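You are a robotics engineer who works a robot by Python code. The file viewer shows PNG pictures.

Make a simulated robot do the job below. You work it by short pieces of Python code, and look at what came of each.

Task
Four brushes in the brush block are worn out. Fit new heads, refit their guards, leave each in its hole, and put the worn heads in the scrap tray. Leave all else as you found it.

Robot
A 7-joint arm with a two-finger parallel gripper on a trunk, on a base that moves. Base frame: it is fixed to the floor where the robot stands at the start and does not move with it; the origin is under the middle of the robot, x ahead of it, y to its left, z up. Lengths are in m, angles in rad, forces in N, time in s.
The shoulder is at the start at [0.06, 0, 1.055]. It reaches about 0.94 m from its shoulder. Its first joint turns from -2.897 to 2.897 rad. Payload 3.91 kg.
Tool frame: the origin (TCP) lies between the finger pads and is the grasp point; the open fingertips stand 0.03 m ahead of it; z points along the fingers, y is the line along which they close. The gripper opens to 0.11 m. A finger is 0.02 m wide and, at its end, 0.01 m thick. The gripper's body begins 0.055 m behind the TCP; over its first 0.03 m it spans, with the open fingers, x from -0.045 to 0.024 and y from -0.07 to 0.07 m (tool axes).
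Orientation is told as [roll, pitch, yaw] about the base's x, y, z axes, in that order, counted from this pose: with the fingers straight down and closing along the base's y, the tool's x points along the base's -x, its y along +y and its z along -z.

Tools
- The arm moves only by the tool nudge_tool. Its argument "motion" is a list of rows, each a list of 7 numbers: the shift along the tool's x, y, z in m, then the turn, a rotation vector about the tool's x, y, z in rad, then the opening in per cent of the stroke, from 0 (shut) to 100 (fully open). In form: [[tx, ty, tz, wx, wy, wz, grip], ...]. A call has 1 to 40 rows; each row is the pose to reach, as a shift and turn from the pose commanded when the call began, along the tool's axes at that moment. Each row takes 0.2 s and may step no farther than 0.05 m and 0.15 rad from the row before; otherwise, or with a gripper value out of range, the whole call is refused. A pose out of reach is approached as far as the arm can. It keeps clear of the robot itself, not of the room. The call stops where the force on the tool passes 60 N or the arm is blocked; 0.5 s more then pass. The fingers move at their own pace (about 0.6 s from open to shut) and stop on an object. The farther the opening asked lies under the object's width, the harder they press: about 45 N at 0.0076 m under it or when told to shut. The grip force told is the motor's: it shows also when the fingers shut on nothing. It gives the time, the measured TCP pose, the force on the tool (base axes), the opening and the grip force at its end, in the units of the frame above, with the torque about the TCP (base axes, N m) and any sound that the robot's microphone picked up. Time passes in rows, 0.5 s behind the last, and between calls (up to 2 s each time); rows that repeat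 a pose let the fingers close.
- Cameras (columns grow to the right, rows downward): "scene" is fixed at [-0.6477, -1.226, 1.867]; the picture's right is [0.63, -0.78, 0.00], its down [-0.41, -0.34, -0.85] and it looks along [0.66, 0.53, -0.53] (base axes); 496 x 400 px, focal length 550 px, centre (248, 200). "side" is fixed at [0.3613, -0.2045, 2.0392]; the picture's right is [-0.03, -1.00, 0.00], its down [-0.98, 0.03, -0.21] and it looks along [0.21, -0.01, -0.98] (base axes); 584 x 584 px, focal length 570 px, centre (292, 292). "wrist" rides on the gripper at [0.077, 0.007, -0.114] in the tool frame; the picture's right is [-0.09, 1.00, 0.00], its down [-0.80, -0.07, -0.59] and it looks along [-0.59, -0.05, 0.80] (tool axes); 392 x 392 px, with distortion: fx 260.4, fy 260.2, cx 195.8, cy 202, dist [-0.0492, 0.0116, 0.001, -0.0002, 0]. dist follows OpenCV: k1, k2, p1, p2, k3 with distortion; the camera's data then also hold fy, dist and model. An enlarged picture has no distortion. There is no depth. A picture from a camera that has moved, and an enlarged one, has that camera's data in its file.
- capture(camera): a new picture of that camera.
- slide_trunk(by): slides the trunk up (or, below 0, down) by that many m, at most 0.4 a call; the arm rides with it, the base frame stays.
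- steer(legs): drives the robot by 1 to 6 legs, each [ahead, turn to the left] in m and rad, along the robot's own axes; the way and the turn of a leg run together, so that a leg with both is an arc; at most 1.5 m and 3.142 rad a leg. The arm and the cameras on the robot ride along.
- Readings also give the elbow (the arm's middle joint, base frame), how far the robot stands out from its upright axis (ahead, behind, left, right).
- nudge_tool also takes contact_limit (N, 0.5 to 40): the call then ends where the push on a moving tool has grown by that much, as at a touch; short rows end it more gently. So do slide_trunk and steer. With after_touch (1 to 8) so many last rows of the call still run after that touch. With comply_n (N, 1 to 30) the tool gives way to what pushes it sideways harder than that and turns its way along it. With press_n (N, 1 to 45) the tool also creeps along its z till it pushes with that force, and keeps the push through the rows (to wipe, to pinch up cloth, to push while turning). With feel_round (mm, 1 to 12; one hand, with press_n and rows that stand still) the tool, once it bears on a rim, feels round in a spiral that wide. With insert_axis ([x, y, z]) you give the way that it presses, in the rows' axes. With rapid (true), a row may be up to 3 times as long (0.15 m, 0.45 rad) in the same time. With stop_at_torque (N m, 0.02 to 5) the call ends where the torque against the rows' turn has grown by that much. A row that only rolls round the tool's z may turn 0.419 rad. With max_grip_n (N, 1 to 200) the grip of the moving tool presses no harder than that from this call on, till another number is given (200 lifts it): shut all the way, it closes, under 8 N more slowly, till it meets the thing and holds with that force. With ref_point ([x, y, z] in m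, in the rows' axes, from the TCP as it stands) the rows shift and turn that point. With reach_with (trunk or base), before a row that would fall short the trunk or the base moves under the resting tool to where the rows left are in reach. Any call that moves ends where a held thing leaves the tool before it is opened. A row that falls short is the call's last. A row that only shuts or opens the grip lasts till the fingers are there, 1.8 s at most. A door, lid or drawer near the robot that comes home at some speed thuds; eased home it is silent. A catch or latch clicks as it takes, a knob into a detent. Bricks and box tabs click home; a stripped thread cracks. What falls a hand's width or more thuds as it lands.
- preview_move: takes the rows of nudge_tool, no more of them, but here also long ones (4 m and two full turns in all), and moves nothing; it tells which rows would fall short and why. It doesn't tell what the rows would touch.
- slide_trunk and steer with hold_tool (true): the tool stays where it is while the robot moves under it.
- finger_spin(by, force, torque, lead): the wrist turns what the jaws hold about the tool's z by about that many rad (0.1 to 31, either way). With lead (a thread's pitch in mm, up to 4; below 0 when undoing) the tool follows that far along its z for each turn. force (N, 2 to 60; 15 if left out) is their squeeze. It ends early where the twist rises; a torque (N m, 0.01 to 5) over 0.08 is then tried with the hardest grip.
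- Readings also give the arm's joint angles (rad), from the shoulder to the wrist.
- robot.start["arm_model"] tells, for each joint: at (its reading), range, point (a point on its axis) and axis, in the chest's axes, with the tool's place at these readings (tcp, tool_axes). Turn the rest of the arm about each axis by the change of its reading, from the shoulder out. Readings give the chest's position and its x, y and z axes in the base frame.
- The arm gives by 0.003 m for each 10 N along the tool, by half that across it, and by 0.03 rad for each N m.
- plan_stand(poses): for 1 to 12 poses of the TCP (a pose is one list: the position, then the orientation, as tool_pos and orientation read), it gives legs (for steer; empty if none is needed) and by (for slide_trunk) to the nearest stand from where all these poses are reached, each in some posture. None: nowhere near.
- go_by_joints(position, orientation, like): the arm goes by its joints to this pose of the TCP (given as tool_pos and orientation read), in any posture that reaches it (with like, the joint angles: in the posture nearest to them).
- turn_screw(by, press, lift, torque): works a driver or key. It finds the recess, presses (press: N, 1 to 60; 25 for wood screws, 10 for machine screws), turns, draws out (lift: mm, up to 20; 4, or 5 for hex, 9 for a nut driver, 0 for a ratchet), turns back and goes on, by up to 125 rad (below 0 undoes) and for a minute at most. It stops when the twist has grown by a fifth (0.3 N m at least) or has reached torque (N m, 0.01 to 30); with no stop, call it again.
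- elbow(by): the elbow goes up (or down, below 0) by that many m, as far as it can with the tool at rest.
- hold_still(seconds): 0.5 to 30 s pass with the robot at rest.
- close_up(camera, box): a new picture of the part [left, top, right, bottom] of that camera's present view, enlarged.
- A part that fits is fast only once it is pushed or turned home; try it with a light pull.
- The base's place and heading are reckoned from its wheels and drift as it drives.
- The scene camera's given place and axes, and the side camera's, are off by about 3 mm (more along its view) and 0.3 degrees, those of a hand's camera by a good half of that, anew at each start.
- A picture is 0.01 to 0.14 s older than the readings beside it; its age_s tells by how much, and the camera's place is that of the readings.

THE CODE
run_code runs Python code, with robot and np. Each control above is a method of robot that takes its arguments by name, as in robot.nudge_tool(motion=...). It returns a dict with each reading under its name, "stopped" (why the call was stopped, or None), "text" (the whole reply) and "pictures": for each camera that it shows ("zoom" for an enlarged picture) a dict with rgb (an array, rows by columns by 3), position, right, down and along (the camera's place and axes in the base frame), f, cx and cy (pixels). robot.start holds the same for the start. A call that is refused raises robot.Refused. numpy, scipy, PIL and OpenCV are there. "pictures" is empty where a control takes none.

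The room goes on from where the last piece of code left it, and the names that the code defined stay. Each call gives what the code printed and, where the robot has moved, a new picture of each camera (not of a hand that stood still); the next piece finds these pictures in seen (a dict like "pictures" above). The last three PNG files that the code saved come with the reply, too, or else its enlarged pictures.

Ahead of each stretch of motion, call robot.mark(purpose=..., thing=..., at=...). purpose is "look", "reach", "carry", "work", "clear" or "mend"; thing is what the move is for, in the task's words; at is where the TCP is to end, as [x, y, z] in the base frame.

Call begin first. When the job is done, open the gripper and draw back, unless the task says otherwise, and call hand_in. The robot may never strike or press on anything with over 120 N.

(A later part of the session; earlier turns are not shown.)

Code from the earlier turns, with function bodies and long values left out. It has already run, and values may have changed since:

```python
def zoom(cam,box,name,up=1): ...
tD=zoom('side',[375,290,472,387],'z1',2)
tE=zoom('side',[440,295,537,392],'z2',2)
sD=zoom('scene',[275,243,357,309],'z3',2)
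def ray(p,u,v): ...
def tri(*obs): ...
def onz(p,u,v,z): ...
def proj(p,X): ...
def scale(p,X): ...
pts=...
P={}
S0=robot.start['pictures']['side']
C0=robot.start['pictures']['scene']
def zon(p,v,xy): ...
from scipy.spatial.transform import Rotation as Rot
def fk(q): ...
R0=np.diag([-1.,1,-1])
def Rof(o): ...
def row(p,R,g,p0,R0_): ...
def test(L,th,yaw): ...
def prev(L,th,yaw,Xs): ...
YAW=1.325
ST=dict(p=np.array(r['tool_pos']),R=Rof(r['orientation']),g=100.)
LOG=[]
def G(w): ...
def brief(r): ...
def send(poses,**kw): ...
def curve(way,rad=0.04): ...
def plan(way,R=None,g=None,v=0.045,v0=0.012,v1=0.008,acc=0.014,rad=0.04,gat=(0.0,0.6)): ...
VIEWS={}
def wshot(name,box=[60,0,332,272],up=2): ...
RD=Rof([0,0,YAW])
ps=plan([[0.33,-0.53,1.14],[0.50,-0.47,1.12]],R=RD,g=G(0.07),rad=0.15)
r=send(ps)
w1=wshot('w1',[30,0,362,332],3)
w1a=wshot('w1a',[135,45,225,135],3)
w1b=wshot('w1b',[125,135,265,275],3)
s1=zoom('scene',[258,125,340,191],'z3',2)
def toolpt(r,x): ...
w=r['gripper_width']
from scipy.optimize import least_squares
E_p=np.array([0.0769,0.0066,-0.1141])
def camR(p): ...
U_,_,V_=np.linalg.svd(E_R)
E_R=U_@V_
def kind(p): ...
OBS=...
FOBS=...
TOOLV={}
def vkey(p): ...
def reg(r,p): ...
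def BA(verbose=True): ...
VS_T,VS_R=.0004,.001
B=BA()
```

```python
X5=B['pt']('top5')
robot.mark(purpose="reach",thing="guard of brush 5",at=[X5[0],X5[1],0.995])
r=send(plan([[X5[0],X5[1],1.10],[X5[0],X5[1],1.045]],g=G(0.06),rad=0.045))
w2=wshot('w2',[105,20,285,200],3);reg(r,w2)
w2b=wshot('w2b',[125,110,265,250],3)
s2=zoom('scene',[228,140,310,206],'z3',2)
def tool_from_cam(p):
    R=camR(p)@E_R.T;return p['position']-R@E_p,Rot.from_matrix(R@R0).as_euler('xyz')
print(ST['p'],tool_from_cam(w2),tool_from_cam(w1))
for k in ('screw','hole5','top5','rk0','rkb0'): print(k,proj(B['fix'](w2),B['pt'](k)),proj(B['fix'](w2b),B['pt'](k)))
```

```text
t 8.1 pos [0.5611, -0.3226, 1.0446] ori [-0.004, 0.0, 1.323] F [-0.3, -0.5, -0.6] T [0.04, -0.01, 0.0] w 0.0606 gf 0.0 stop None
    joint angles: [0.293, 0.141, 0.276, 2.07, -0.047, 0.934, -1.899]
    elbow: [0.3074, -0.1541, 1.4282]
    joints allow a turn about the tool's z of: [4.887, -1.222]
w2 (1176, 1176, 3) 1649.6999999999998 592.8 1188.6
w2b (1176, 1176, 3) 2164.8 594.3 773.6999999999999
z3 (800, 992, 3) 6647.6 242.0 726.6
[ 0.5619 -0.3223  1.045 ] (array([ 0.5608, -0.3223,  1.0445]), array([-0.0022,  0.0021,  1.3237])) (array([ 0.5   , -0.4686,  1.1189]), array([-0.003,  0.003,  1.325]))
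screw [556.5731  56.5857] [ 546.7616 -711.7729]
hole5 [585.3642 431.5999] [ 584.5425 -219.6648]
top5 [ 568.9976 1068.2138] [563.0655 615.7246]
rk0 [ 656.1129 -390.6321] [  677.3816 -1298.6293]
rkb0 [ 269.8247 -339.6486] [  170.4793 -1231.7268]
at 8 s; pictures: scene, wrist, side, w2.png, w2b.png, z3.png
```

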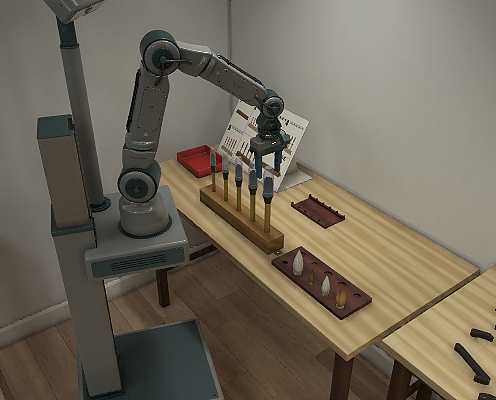

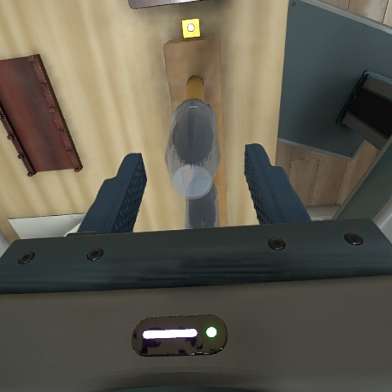

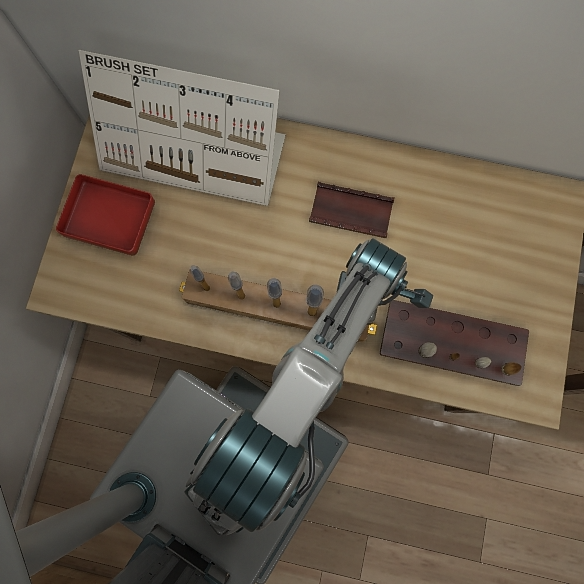

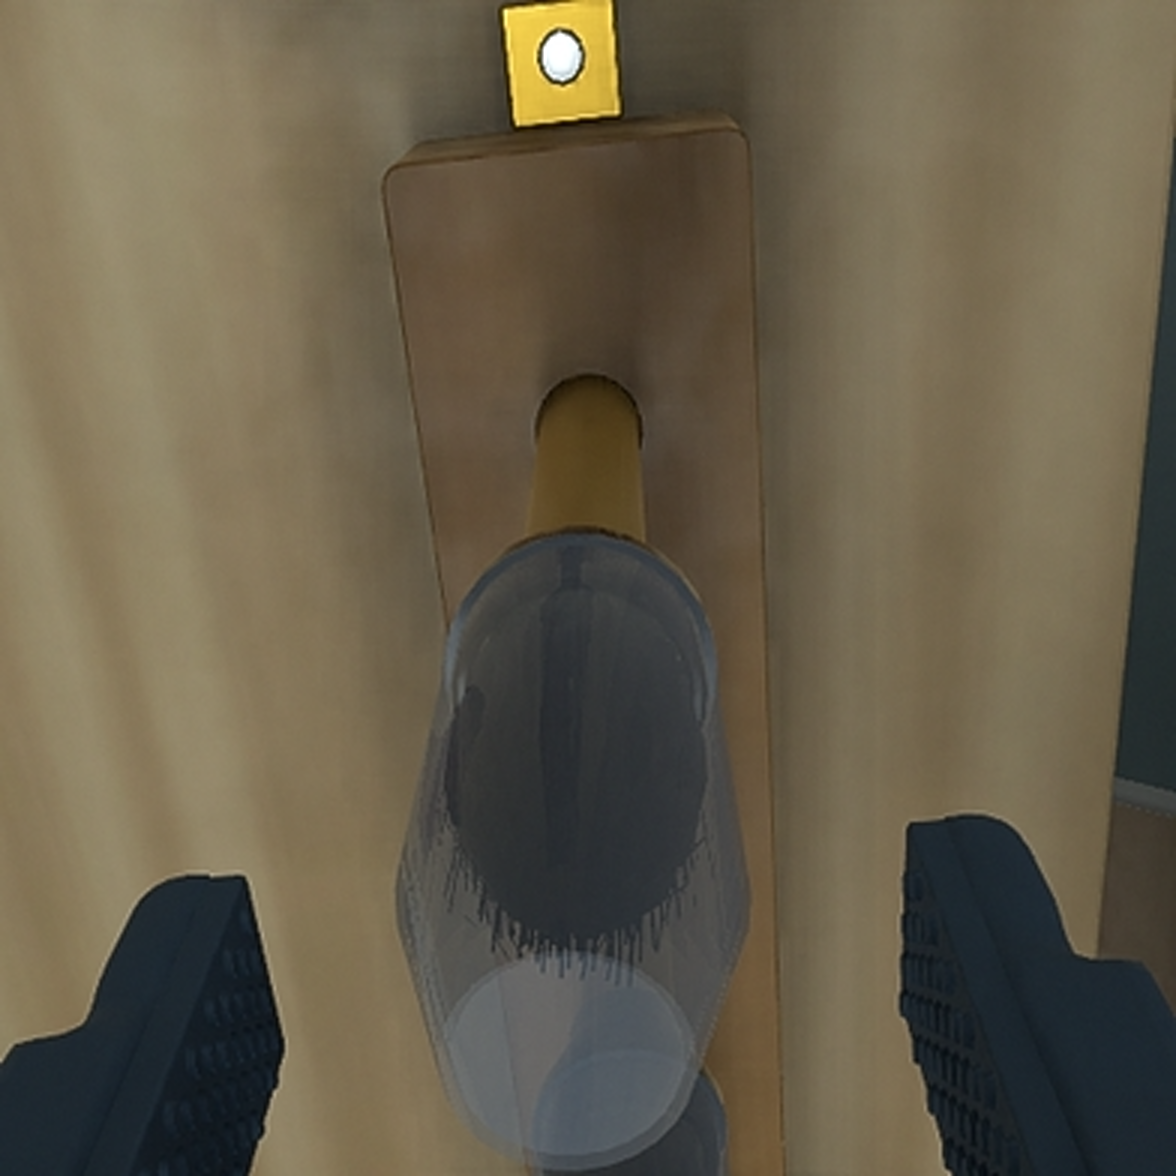

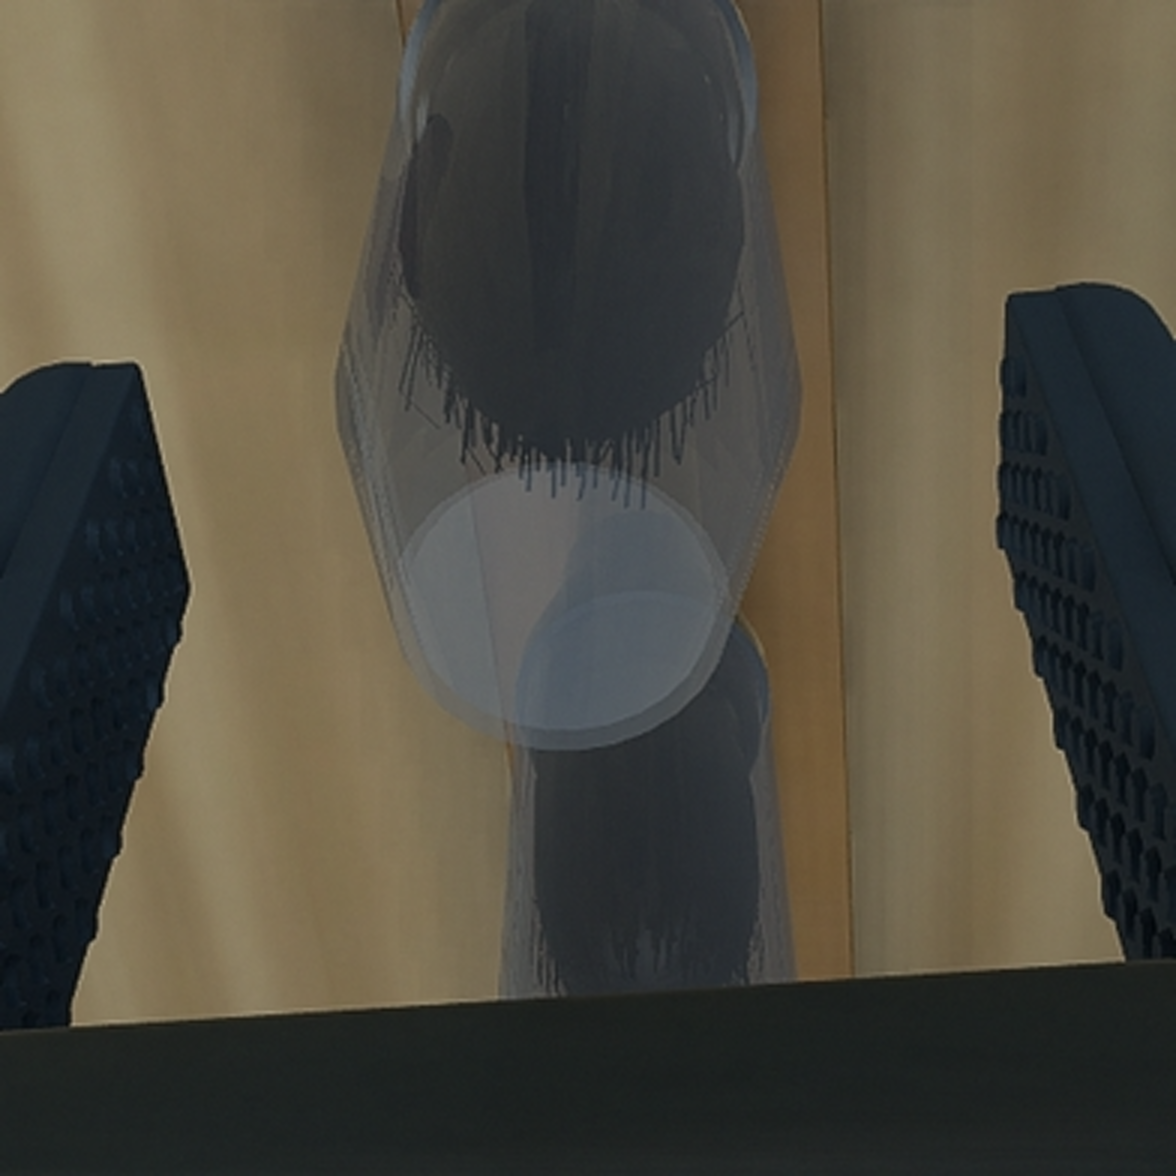

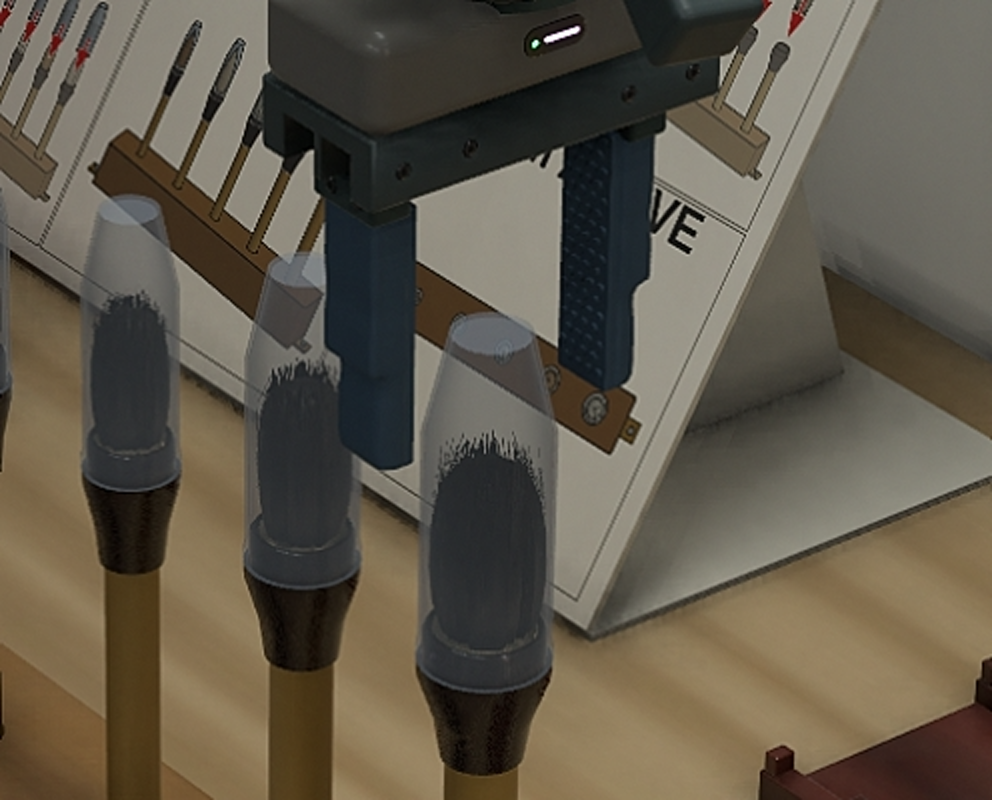

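```python
OBS+=[('screw',w2,561,56,2),('hole5',w2,589,431,2),('top5',w2b,564,608,4)]
FOBS+=[(w2b,r,1,-1,137,363,4),(w2b,r,-1,-1,190,588,4),(w2b,r,1,1,1007,295,4),(w2b,r,-1,1,1000,535,6),
       (s2,r,-1,-1,558,361,2),(s2,r,1,-1,604,392,2),(s2,r,1,1,412,463,3)]
B=BA()
X5=B['pt']('top5');print(X5,B['tool'](w2)[0],ST['p'])
def offs(p):
    t,R=B['tool'](p);return t-ST['p'],Rot.from_matrix(R@ST['R'].T).as_rotvec()
print(offs(w2))
```

```text
cost 17.253520828762458 n 132
odo [-0.0001  0.0011  0.0104] [0.0027 0.0024 0.0033]
side [ 0.0001 -0.     -0.0007 -0.0033 -0.0035 -0.0014] [0.0025 0.0024 0.0026 0.0011 0.0011 0.0024]
scene [-0.0004  0.0004  0.0016 -0.0029 -0.0002 -0.0031] [0.0027 0.0024 0.004  0.0015 0.0019 0.0016]
wrist [ 0.0012  0.0001 -0.0002 -0.0013  0.0015 -0.003 ] [0.0003 0.0004 0.001  0.0016 0.0016 0.0018]
fing [0.0098 0.0011 0.03  ] [0.0001 0.0002 0.0005]
blk [ 0.5995 -0.1674  0.794  -1.8091  0.0801] [0.0007 0.0008 0.0012 0.0027 0.0002]
topz [0.9729 0.9892 1.0052 1.0208 1.0366] [0.0011 0.001  0.001  0.0009 0.0008]
ferz [0.923 0.932 0.941 0.949 0.957] [0.01 0.01 0.01 0.01 0.01]
gboz [0.916  0.9235 0.931  0.938  0.945 ] [0.01 0.01 0.01 0.01 0.01]
rack [ 0.508  -0.4399  0.754  -1.8069  0.062   0.0701] [0.0006 0.0006 0.0012 0.0027 0.0002 0.0003]
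screw [ 0.5473 -0.3833  0.7443] [0.0006 0.0006 0.0012]
tip1 [ 0.4792 -0.5605  0.8091] [0.0007 0.0007 0.0012]
tip3 [ 0.4642 -0.6208  0.8261] [0.0008 0.0008 0.0012]
tip4 [ 0.4498 -0.681   0.8341] [0.001  0.0009 0.0012]
tip5 [ 0.4936 -0.5002  0.8416] [0.0006 0.0006 0.0011]
fres 3 [ 0.1704 -6.9126]
[ 0.5617 -0.3226  1.0366] [ 0.5609 -0.3223  1.0445] [ 0.5619 -0.3223  1.045 ]
(array([-0.001 , -0.    , -0.0005]), array([-0.0029, -0.0022, -0.0012]))
at 8 s; pictures: none, as the robot has not moved
```

```python
RD=Rot.from_rotvec([0.0025,0.001,0.0]).as_matrix()@Rof([0,0,1.331])
BIAS=np.array([-0.0007,0.0002,-0.0005])
g5=np.array([X5[0],X5[1],0.995])-BIAS
ps=plan([g5],R=RD,g=G(0.046),v=0.02,gat=(0,1))
r=send(ps+[(g5,RD,0.)],max_grip_n=25)
w3=wshot('w3',[105,70,285,250],2)
s3=zoom('scene',[228,150,310,216],'z3',2)
print(tool_from_cam(w3))
```

```text
t 10.1 pos [0.5624, -0.3219, 0.9953] ori [0.002, -0.002, 1.332] F [0.4, 0.3, -0.2] T [-0.01, -0.02, 0.04] w 0.0359 gf 21.6 stop None
    joint angles: [0.281, 0.223, 0.269, 2.129, -0.08, 0.801, -1.876]
    elbow: [0.3277, -0.1757, 1.4155]
    joints allow a turn about the tool's z of: [6.109, -1.222]
w3 (784, 784, 3) 1113.4 395.4 576.4
z3 (800, 992, 3) 6647.6 242.0 605.6
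(array([ 0.5613, -0.3218,  0.9964]), array([ 0.0017, -0.0023,  1.3305]))
at 10 s; pictures: scene, wrist, side, w3.png, z3.png
```

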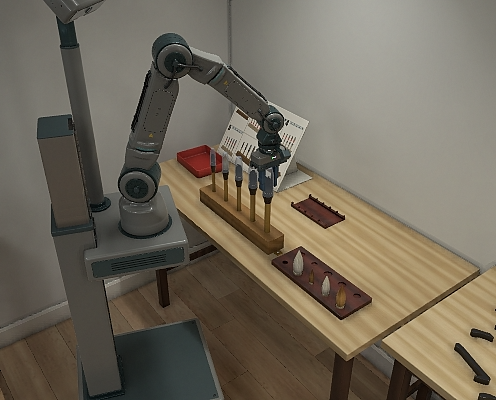

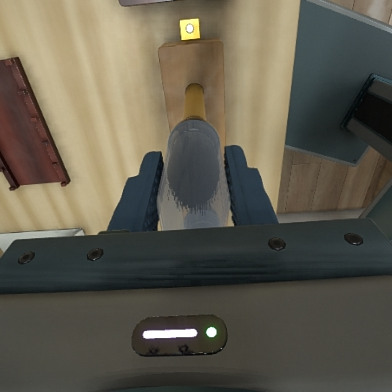

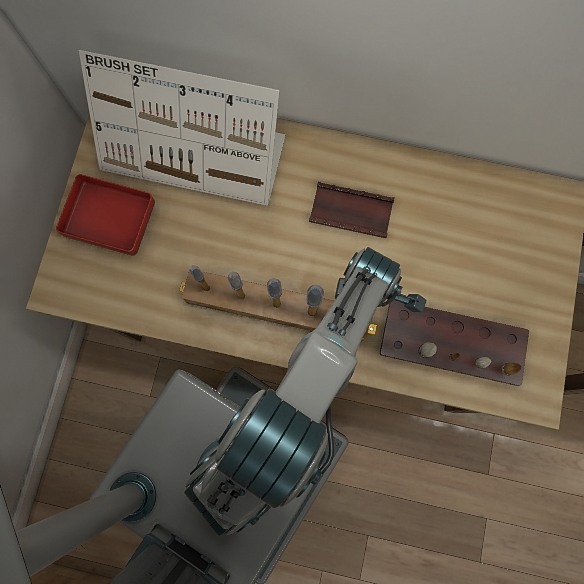

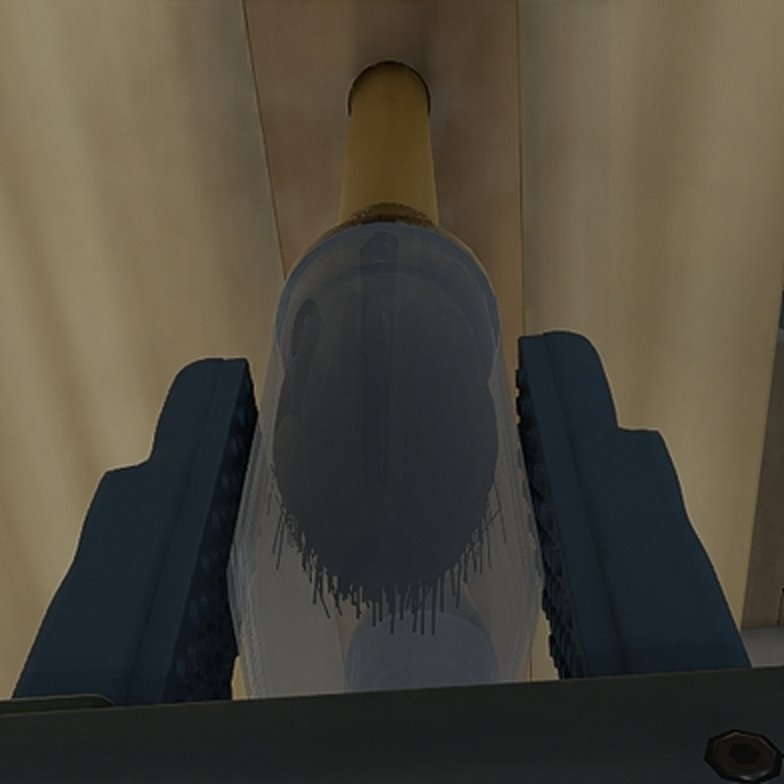

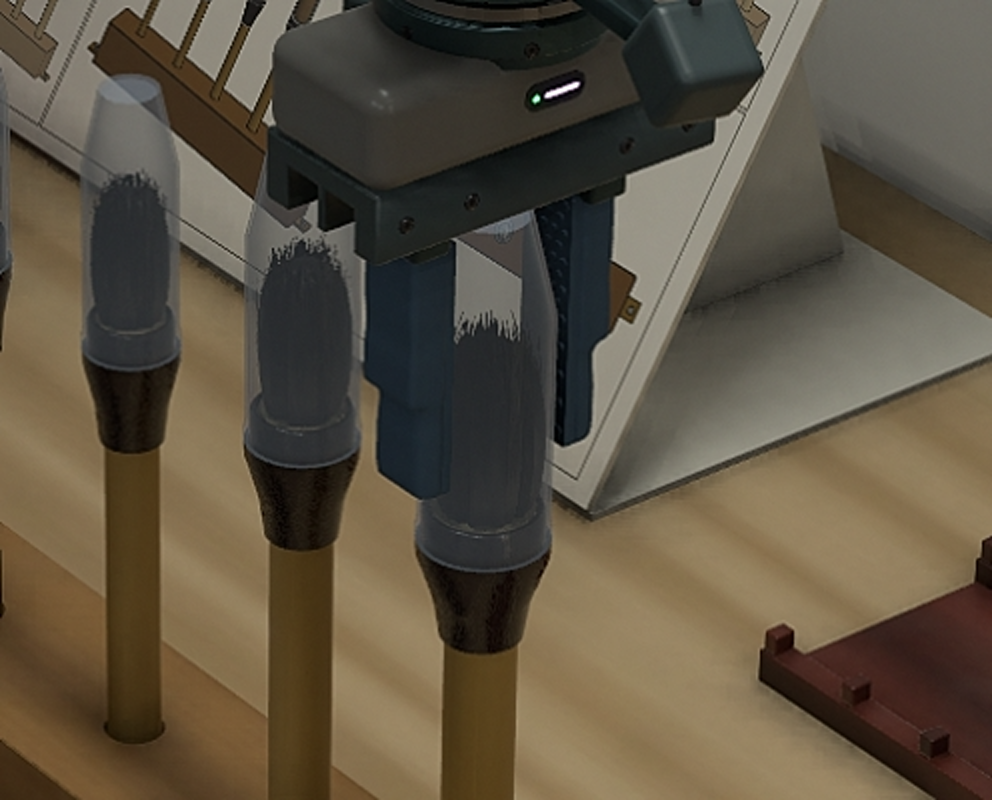

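```python
robot.mark(purpose="work",thing="guard of brush 5",at=list(g5+[0,0,0.007]))
r=send([(g5+[0,0,d],RD,0.) for d in (0.002,0.0045,0.007)],contact_limit=25)
s3=zoom('scene',[228,150,310,216],'z3',2)
```

```text
t 11.2 pos [0.5628, -0.3213, 1.0026] ori [0.002, -0.002, 1.332] F [-0.1, -0.2, -1.4] T [0.01, 0.0, 0.01] w 0.0359 gf 21.5 stop None
    joint angles: [0.283, 0.211, 0.271, 2.121, -0.075, 0.822, -1.881]
    elbow: [0.3242, -0.1722, 1.4184]
    joints allow a turn about the tool's z of: [5.061, -1.222]
z3 (800, 992, 3) 6647.6 242.0 605.6
at 11 s; pictures: scene, wrist, side, z3.png
```

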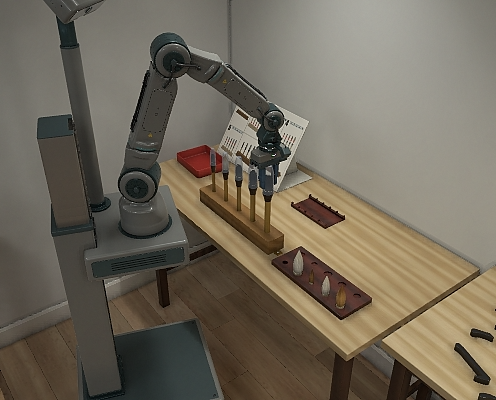

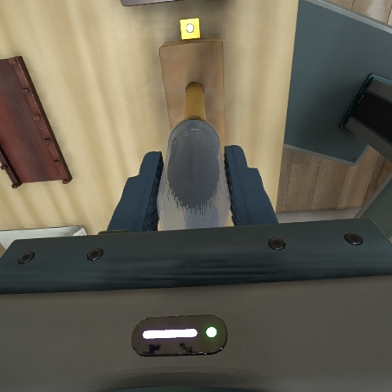

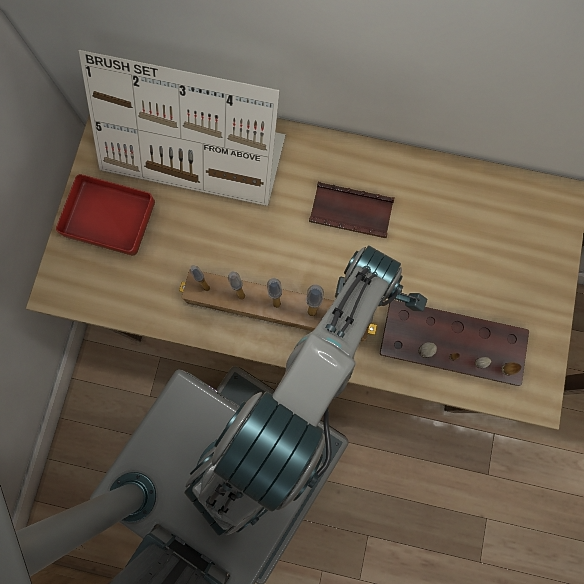

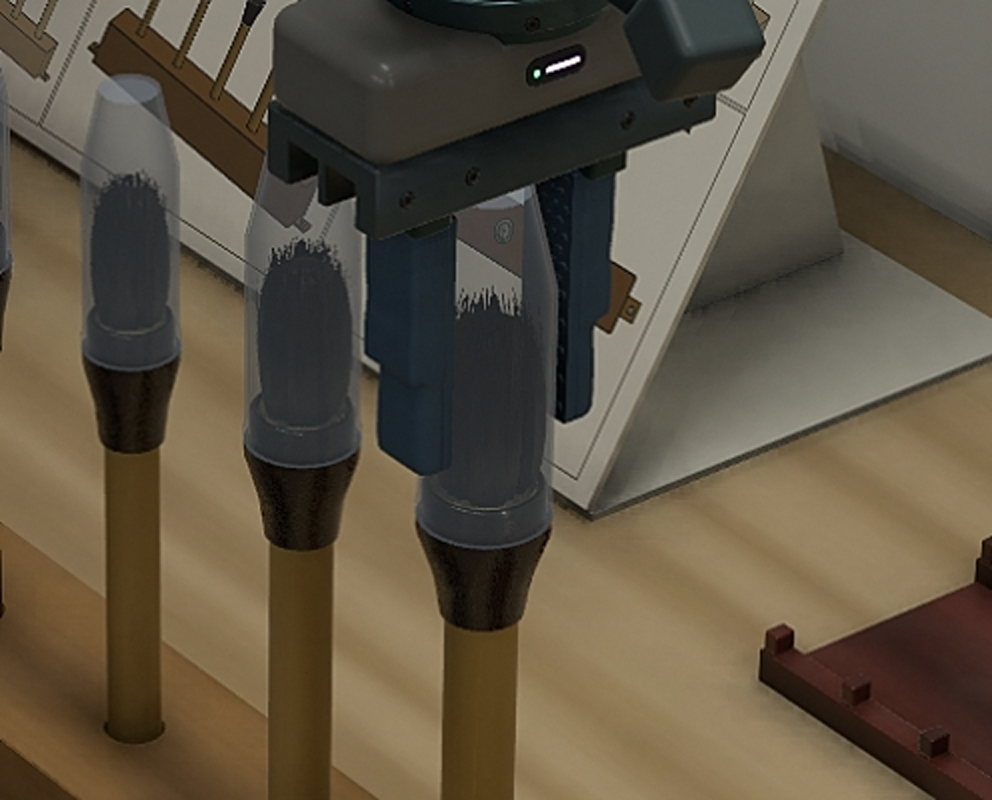

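```python
a=zoom('side',[120,70,217,167],'z1',2)
b=zoom('side',[185,80,282,177],'z2',2)
c=zoom('side',[85,100,182,197],'z3',2)
```

```text
z1 (1168, 1168, 3) 6867.2 2071.0 2673.2
z2 (1168, 1168, 3) 6867.2 1288.4 2552.8
z3 (1168, 1168, 3) 6867.2 2492.6 2312.0
at 11 s; pictures: z1.png, z2.png, z3.png
```

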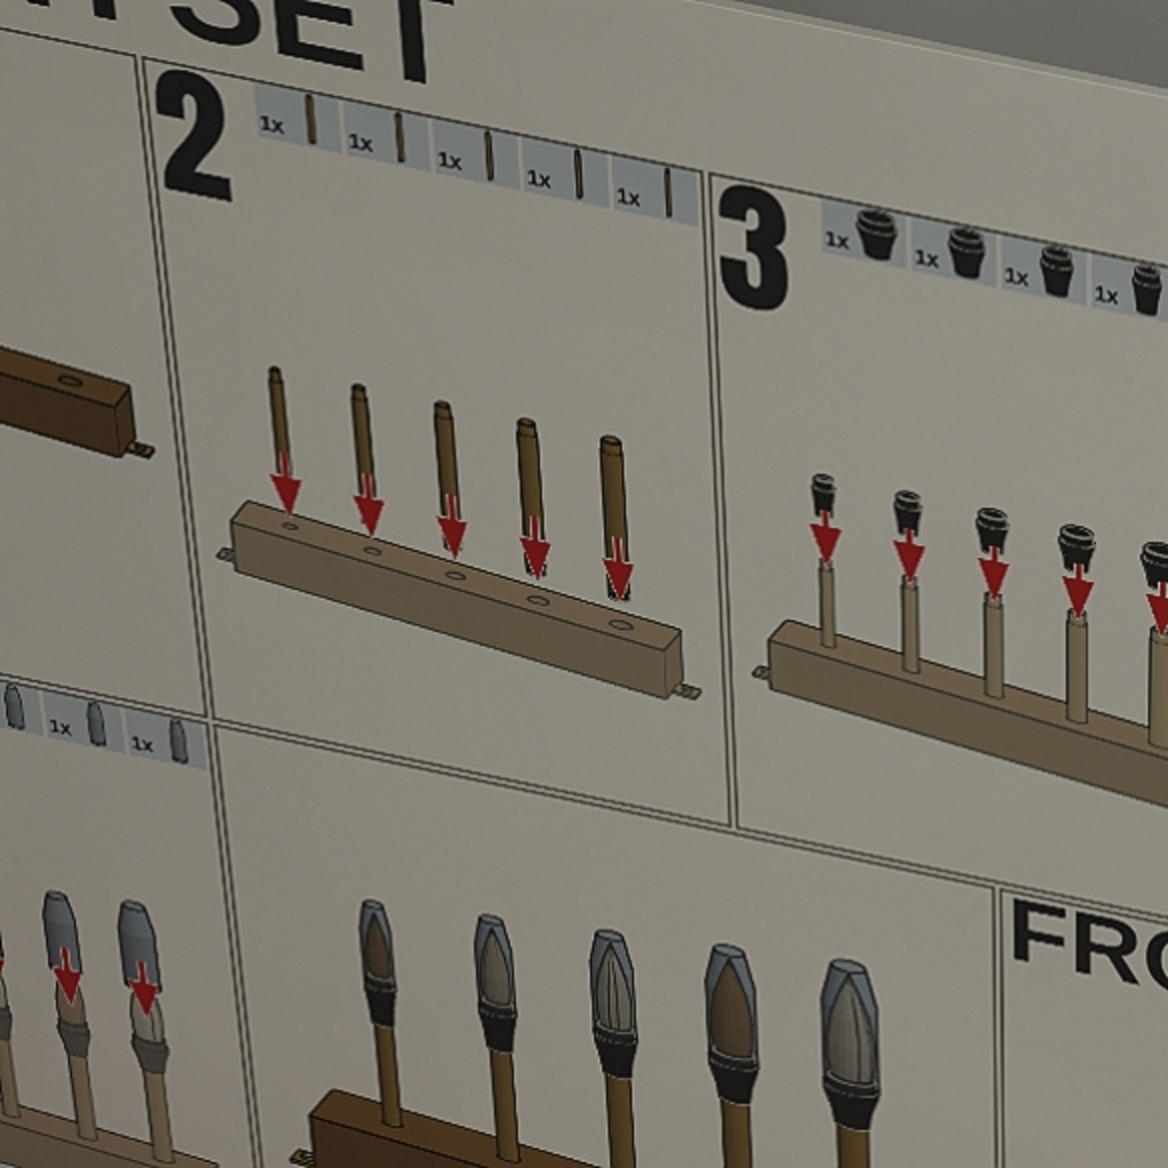

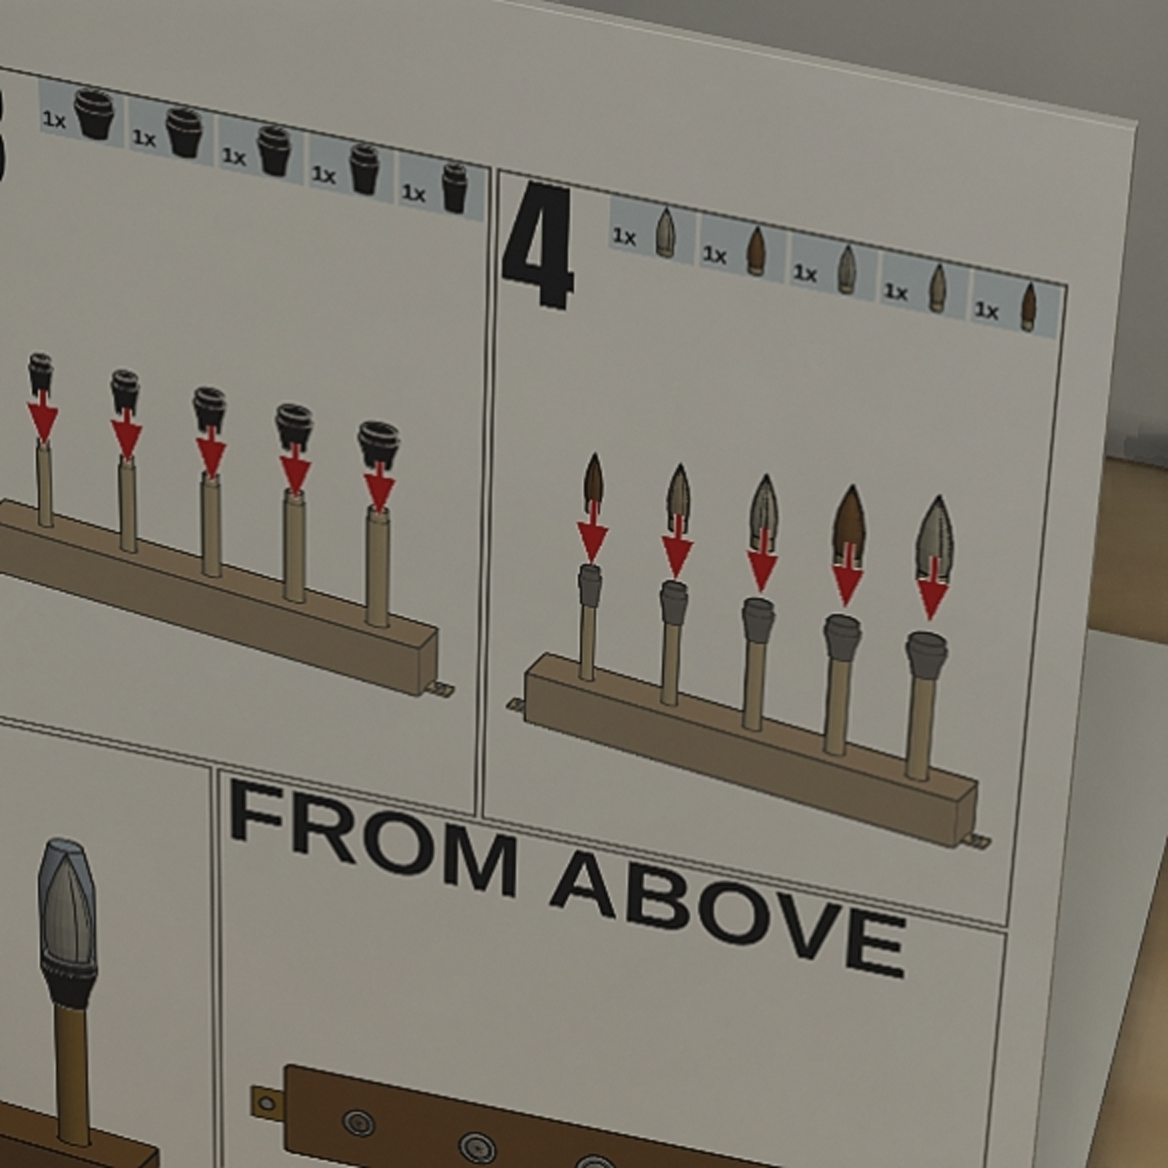

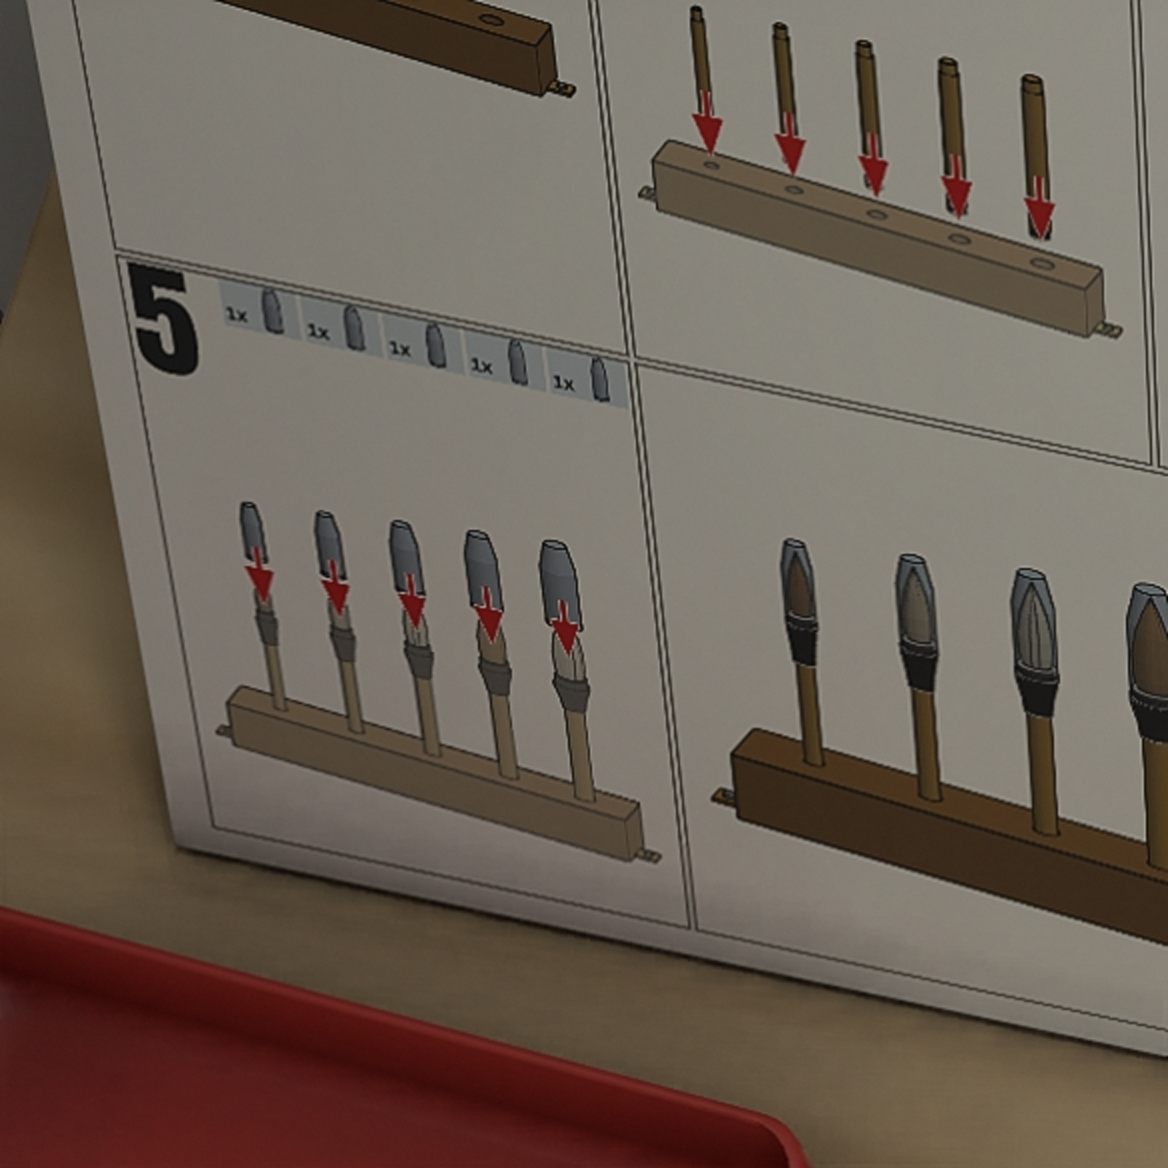

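```python
hd=B['x'][B['idx']['blk']][3]
D=np.array([np.cos(hd),np.sin(hd),0]);N=np.array([-D[1],D[0],0]);Z=np.array([0,0,1.])
print(D,N)
def lean(base,th,up=0.,side=0.,zp=0.774):
    Q=Rot.from_rotvec(th*np.cross(Z,N)).as_matrix();c=np.array([base[0],base[1],zp])
    return c+Q@(np.array(base)-c+Z*up+N*side),Q@RD
def ft(r):
    F=np.array(r['wrist_force']);T=np.array(r['ft_torque']);p=np.array(r['tool_pos'])
    print('F(N,D,Z)',F@N,F@D,F[2],'T about lean axis',T@np.cross(Z,N),'tilt',(Rof(r['orientation'])@[0,0,-1])@N)
robot.mark(purpose="work",thing="guard of brush 5",at=list(lean(g5,0.04,0.001)[0]))
ths=[0.008,0.016,0.022,0.027,0.031,0.035,0.039,0.043,0.047,0.051,0.055,0.06]
ups=[0.004,0.0015]+[0.001]*10
cmd_before=(ST['p'].copy(),ST['R'].copy())
r=send([lean(g5,t,u)+(0.,) for t,u in zip(ths,ups)],contact_limit=2.5)
ft(r);print((np.array(r['tool_pos'])-g5)@N)
s3=zoom('scene',[220,165,320,245],'z3',2)
```

```text
[-0.236  -0.9717  0.    ] [ 0.9717 -0.236   0.    ]
t 14.4 pos [0.5732, -0.3251, 0.9956] ori [0.054, -0.001, 1.333] F [-1.1, 0.2, 0.3] T [-0.01, 0.08, 0.02] w 0.0359 gf 21.6 stop stopped in row 12: the force on the tool changed by as much as was asked; the commanded pose now lies on the row's line, as far along as the tool got
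    joint angles: [0.251, 0.271, 0.267, 2.063, -0.113, 0.873, -1.833]
    elbow: [0.3388, -0.1888, 1.4129]
    joints allow a turn about the tool's z of: [5.934, -2.094]
    stopped in row 12: the force on the tool changed by as much as was asked; the commanded pose now lies on the row's line, as far along as the tool got
F(N,D,Z) -1.1161266788076414 0.06527814989584207 0.3 T about lean axis 0.07537950746421554 tilt 0.05397422994121883
0.011050322253501473
z3 (800, 992, 3) 5451.0 277.8 350.4
at 14 s; pictures: scene, wrist, side, z3.png
```

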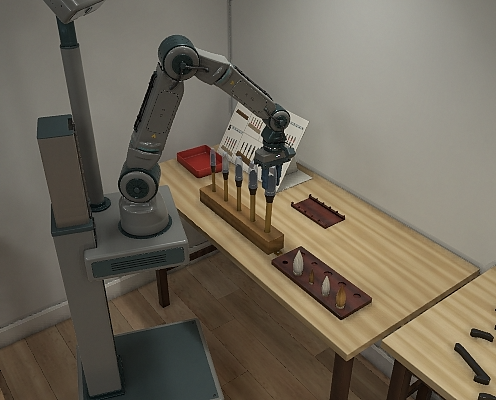

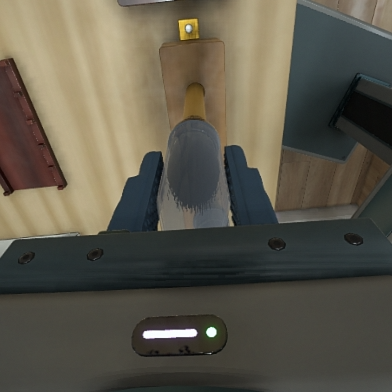

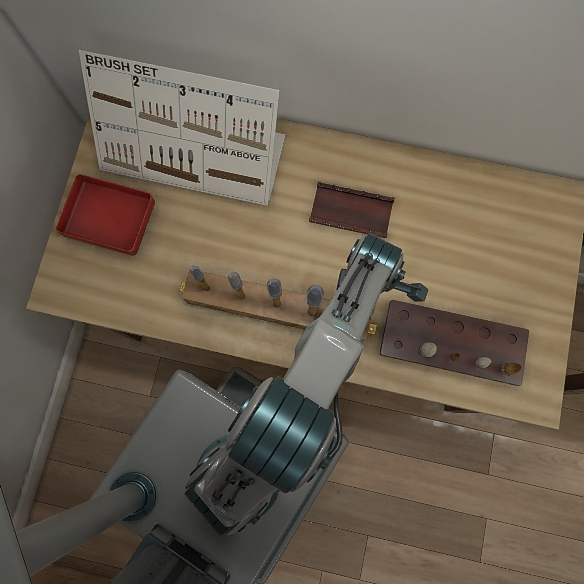

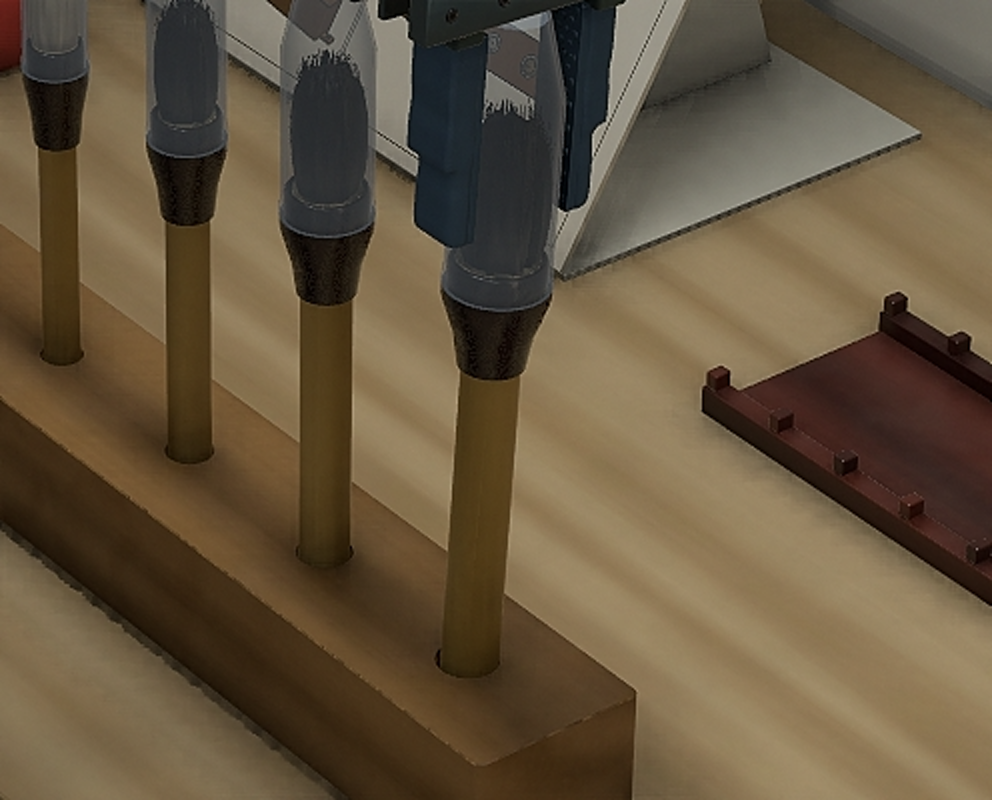

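```python
def rel(steps,g=None,**kw):
    # steps: (up along tool axis, side toward +N)
    p,R=ST['p'].copy(),ST['R'].copy();g=ST['g'] if g is None else g
    return send([(p+R@np.array([0,-s,-u]),R,g) for u,s in steps],**kw)
robot.mark(purpose="work",thing="guard of brush 5",at=list(ST['p']+[0.002,0,0.005]))
r=rel([(0,0.0007),(0.0015,0.0011),(0.003,0.0014),(0.005,0.0018)],contact_limit=25)
ft(r)
s4=zoom('scene',[220,165,320,245],'z3',2)
```

```text
t 15.5 pos [0.5755, -0.3244, 1.0008] ori [0.054, -0.001, 1.333] F [-1.3, 1.1, -1.1] T [0.01, 0.09, 0.0] w 0.0359 gf 21.5 stop None
    joint angles: [0.251, 0.265, 0.269, 2.051, -0.11, 0.888, -1.836]
    elbow: [0.3412, -0.1853, 1.4119]
    joints allow a turn about the tool's z of: [5.934, -2.094]
    heard: pop
F(N,D,Z) -1.5228986099469266 -0.762089118031296 -1.1 T about lean axis 0.0898174780082407 tilt 0.05397422994121883
z3 (800, 992, 3) 5451.0 277.8 350.4
at 16 s; pictures: scene, wrist, side, z3.png
```

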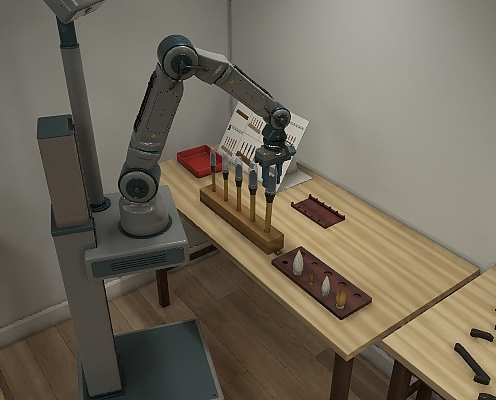

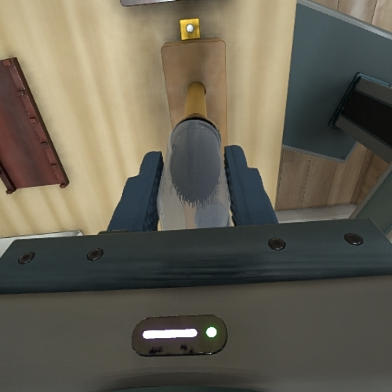

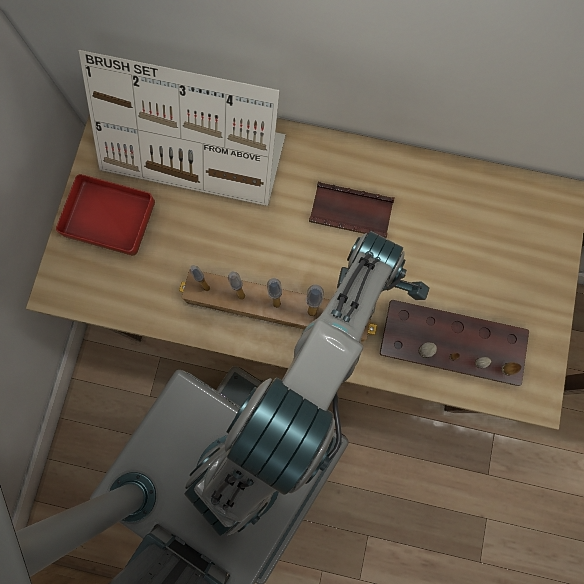

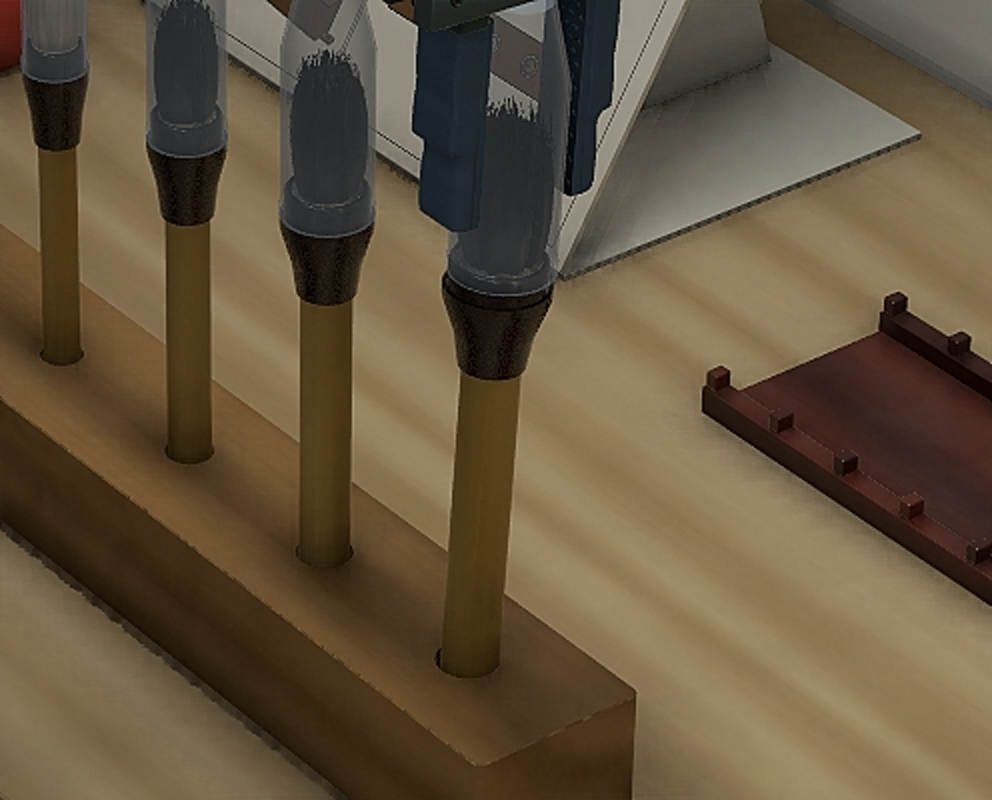

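```python
def path_from(p,R,g,way,**kw):
    old=dict(ST);ST.update(p=np.array(p),R=R,g=g)
    try: return plan(way,**kw)
    finally: ST.update(old)
PARK5=np.array([0.665,-0.45,0.797])
robot.mark(purpose="carry",thing="guard of brush 5",at=list(PARK5))
ps=[lean(g5,t,u,s)+(0.,) for t,u,s in [(0.04,0.009,0.0005),(0.02,0.014,0),(0.004,0.021,0),(0,0.031,0)]]
ps+=path_from(ps[-1][0],RD,0.,[g5+[0,0,0.125],[PARK5[0],PARK5[1],1.09],PARK5+[0,0,0.008]],v0=0.016,rad=[0.04,0.08])
print(len(ps))
r=send(ps);ft(r)
s4=zoom('scene',[220,165,320,245],'z3',2)
w4=wshot('w4',[105,40,285,220],2)
```

```text
18
t 19.6 pos [0.6643, -0.4495, 0.8055] ori [0.005, -0.002, 1.335] F [-0.3, -0.2, 0.1] T [0.0, -0.02, -0.01] w 0.0359 gf 21.6 stop None
    joint angles: [0.243, 0.887, 0.178, 1.627, -0.23, 0.653, -1.862]
    elbow: [0.4613, -0.3215, 1.2648]
    joints allow a turn about the tool's z of: [5.76, -1.745]
F(N,D,Z) -0.24431908390670418 0.26515690682874704 0.1 T about lean axis -0.019434939467347794 tilt 0.00500491765712802
z3 (800, 992, 3) 5451.0 277.8 350.4
w4 (784, 784, 3) 1106.6 395.2 706.6
at 20 s; pictures: scene, wrist, side, z3.png, w4.png
```

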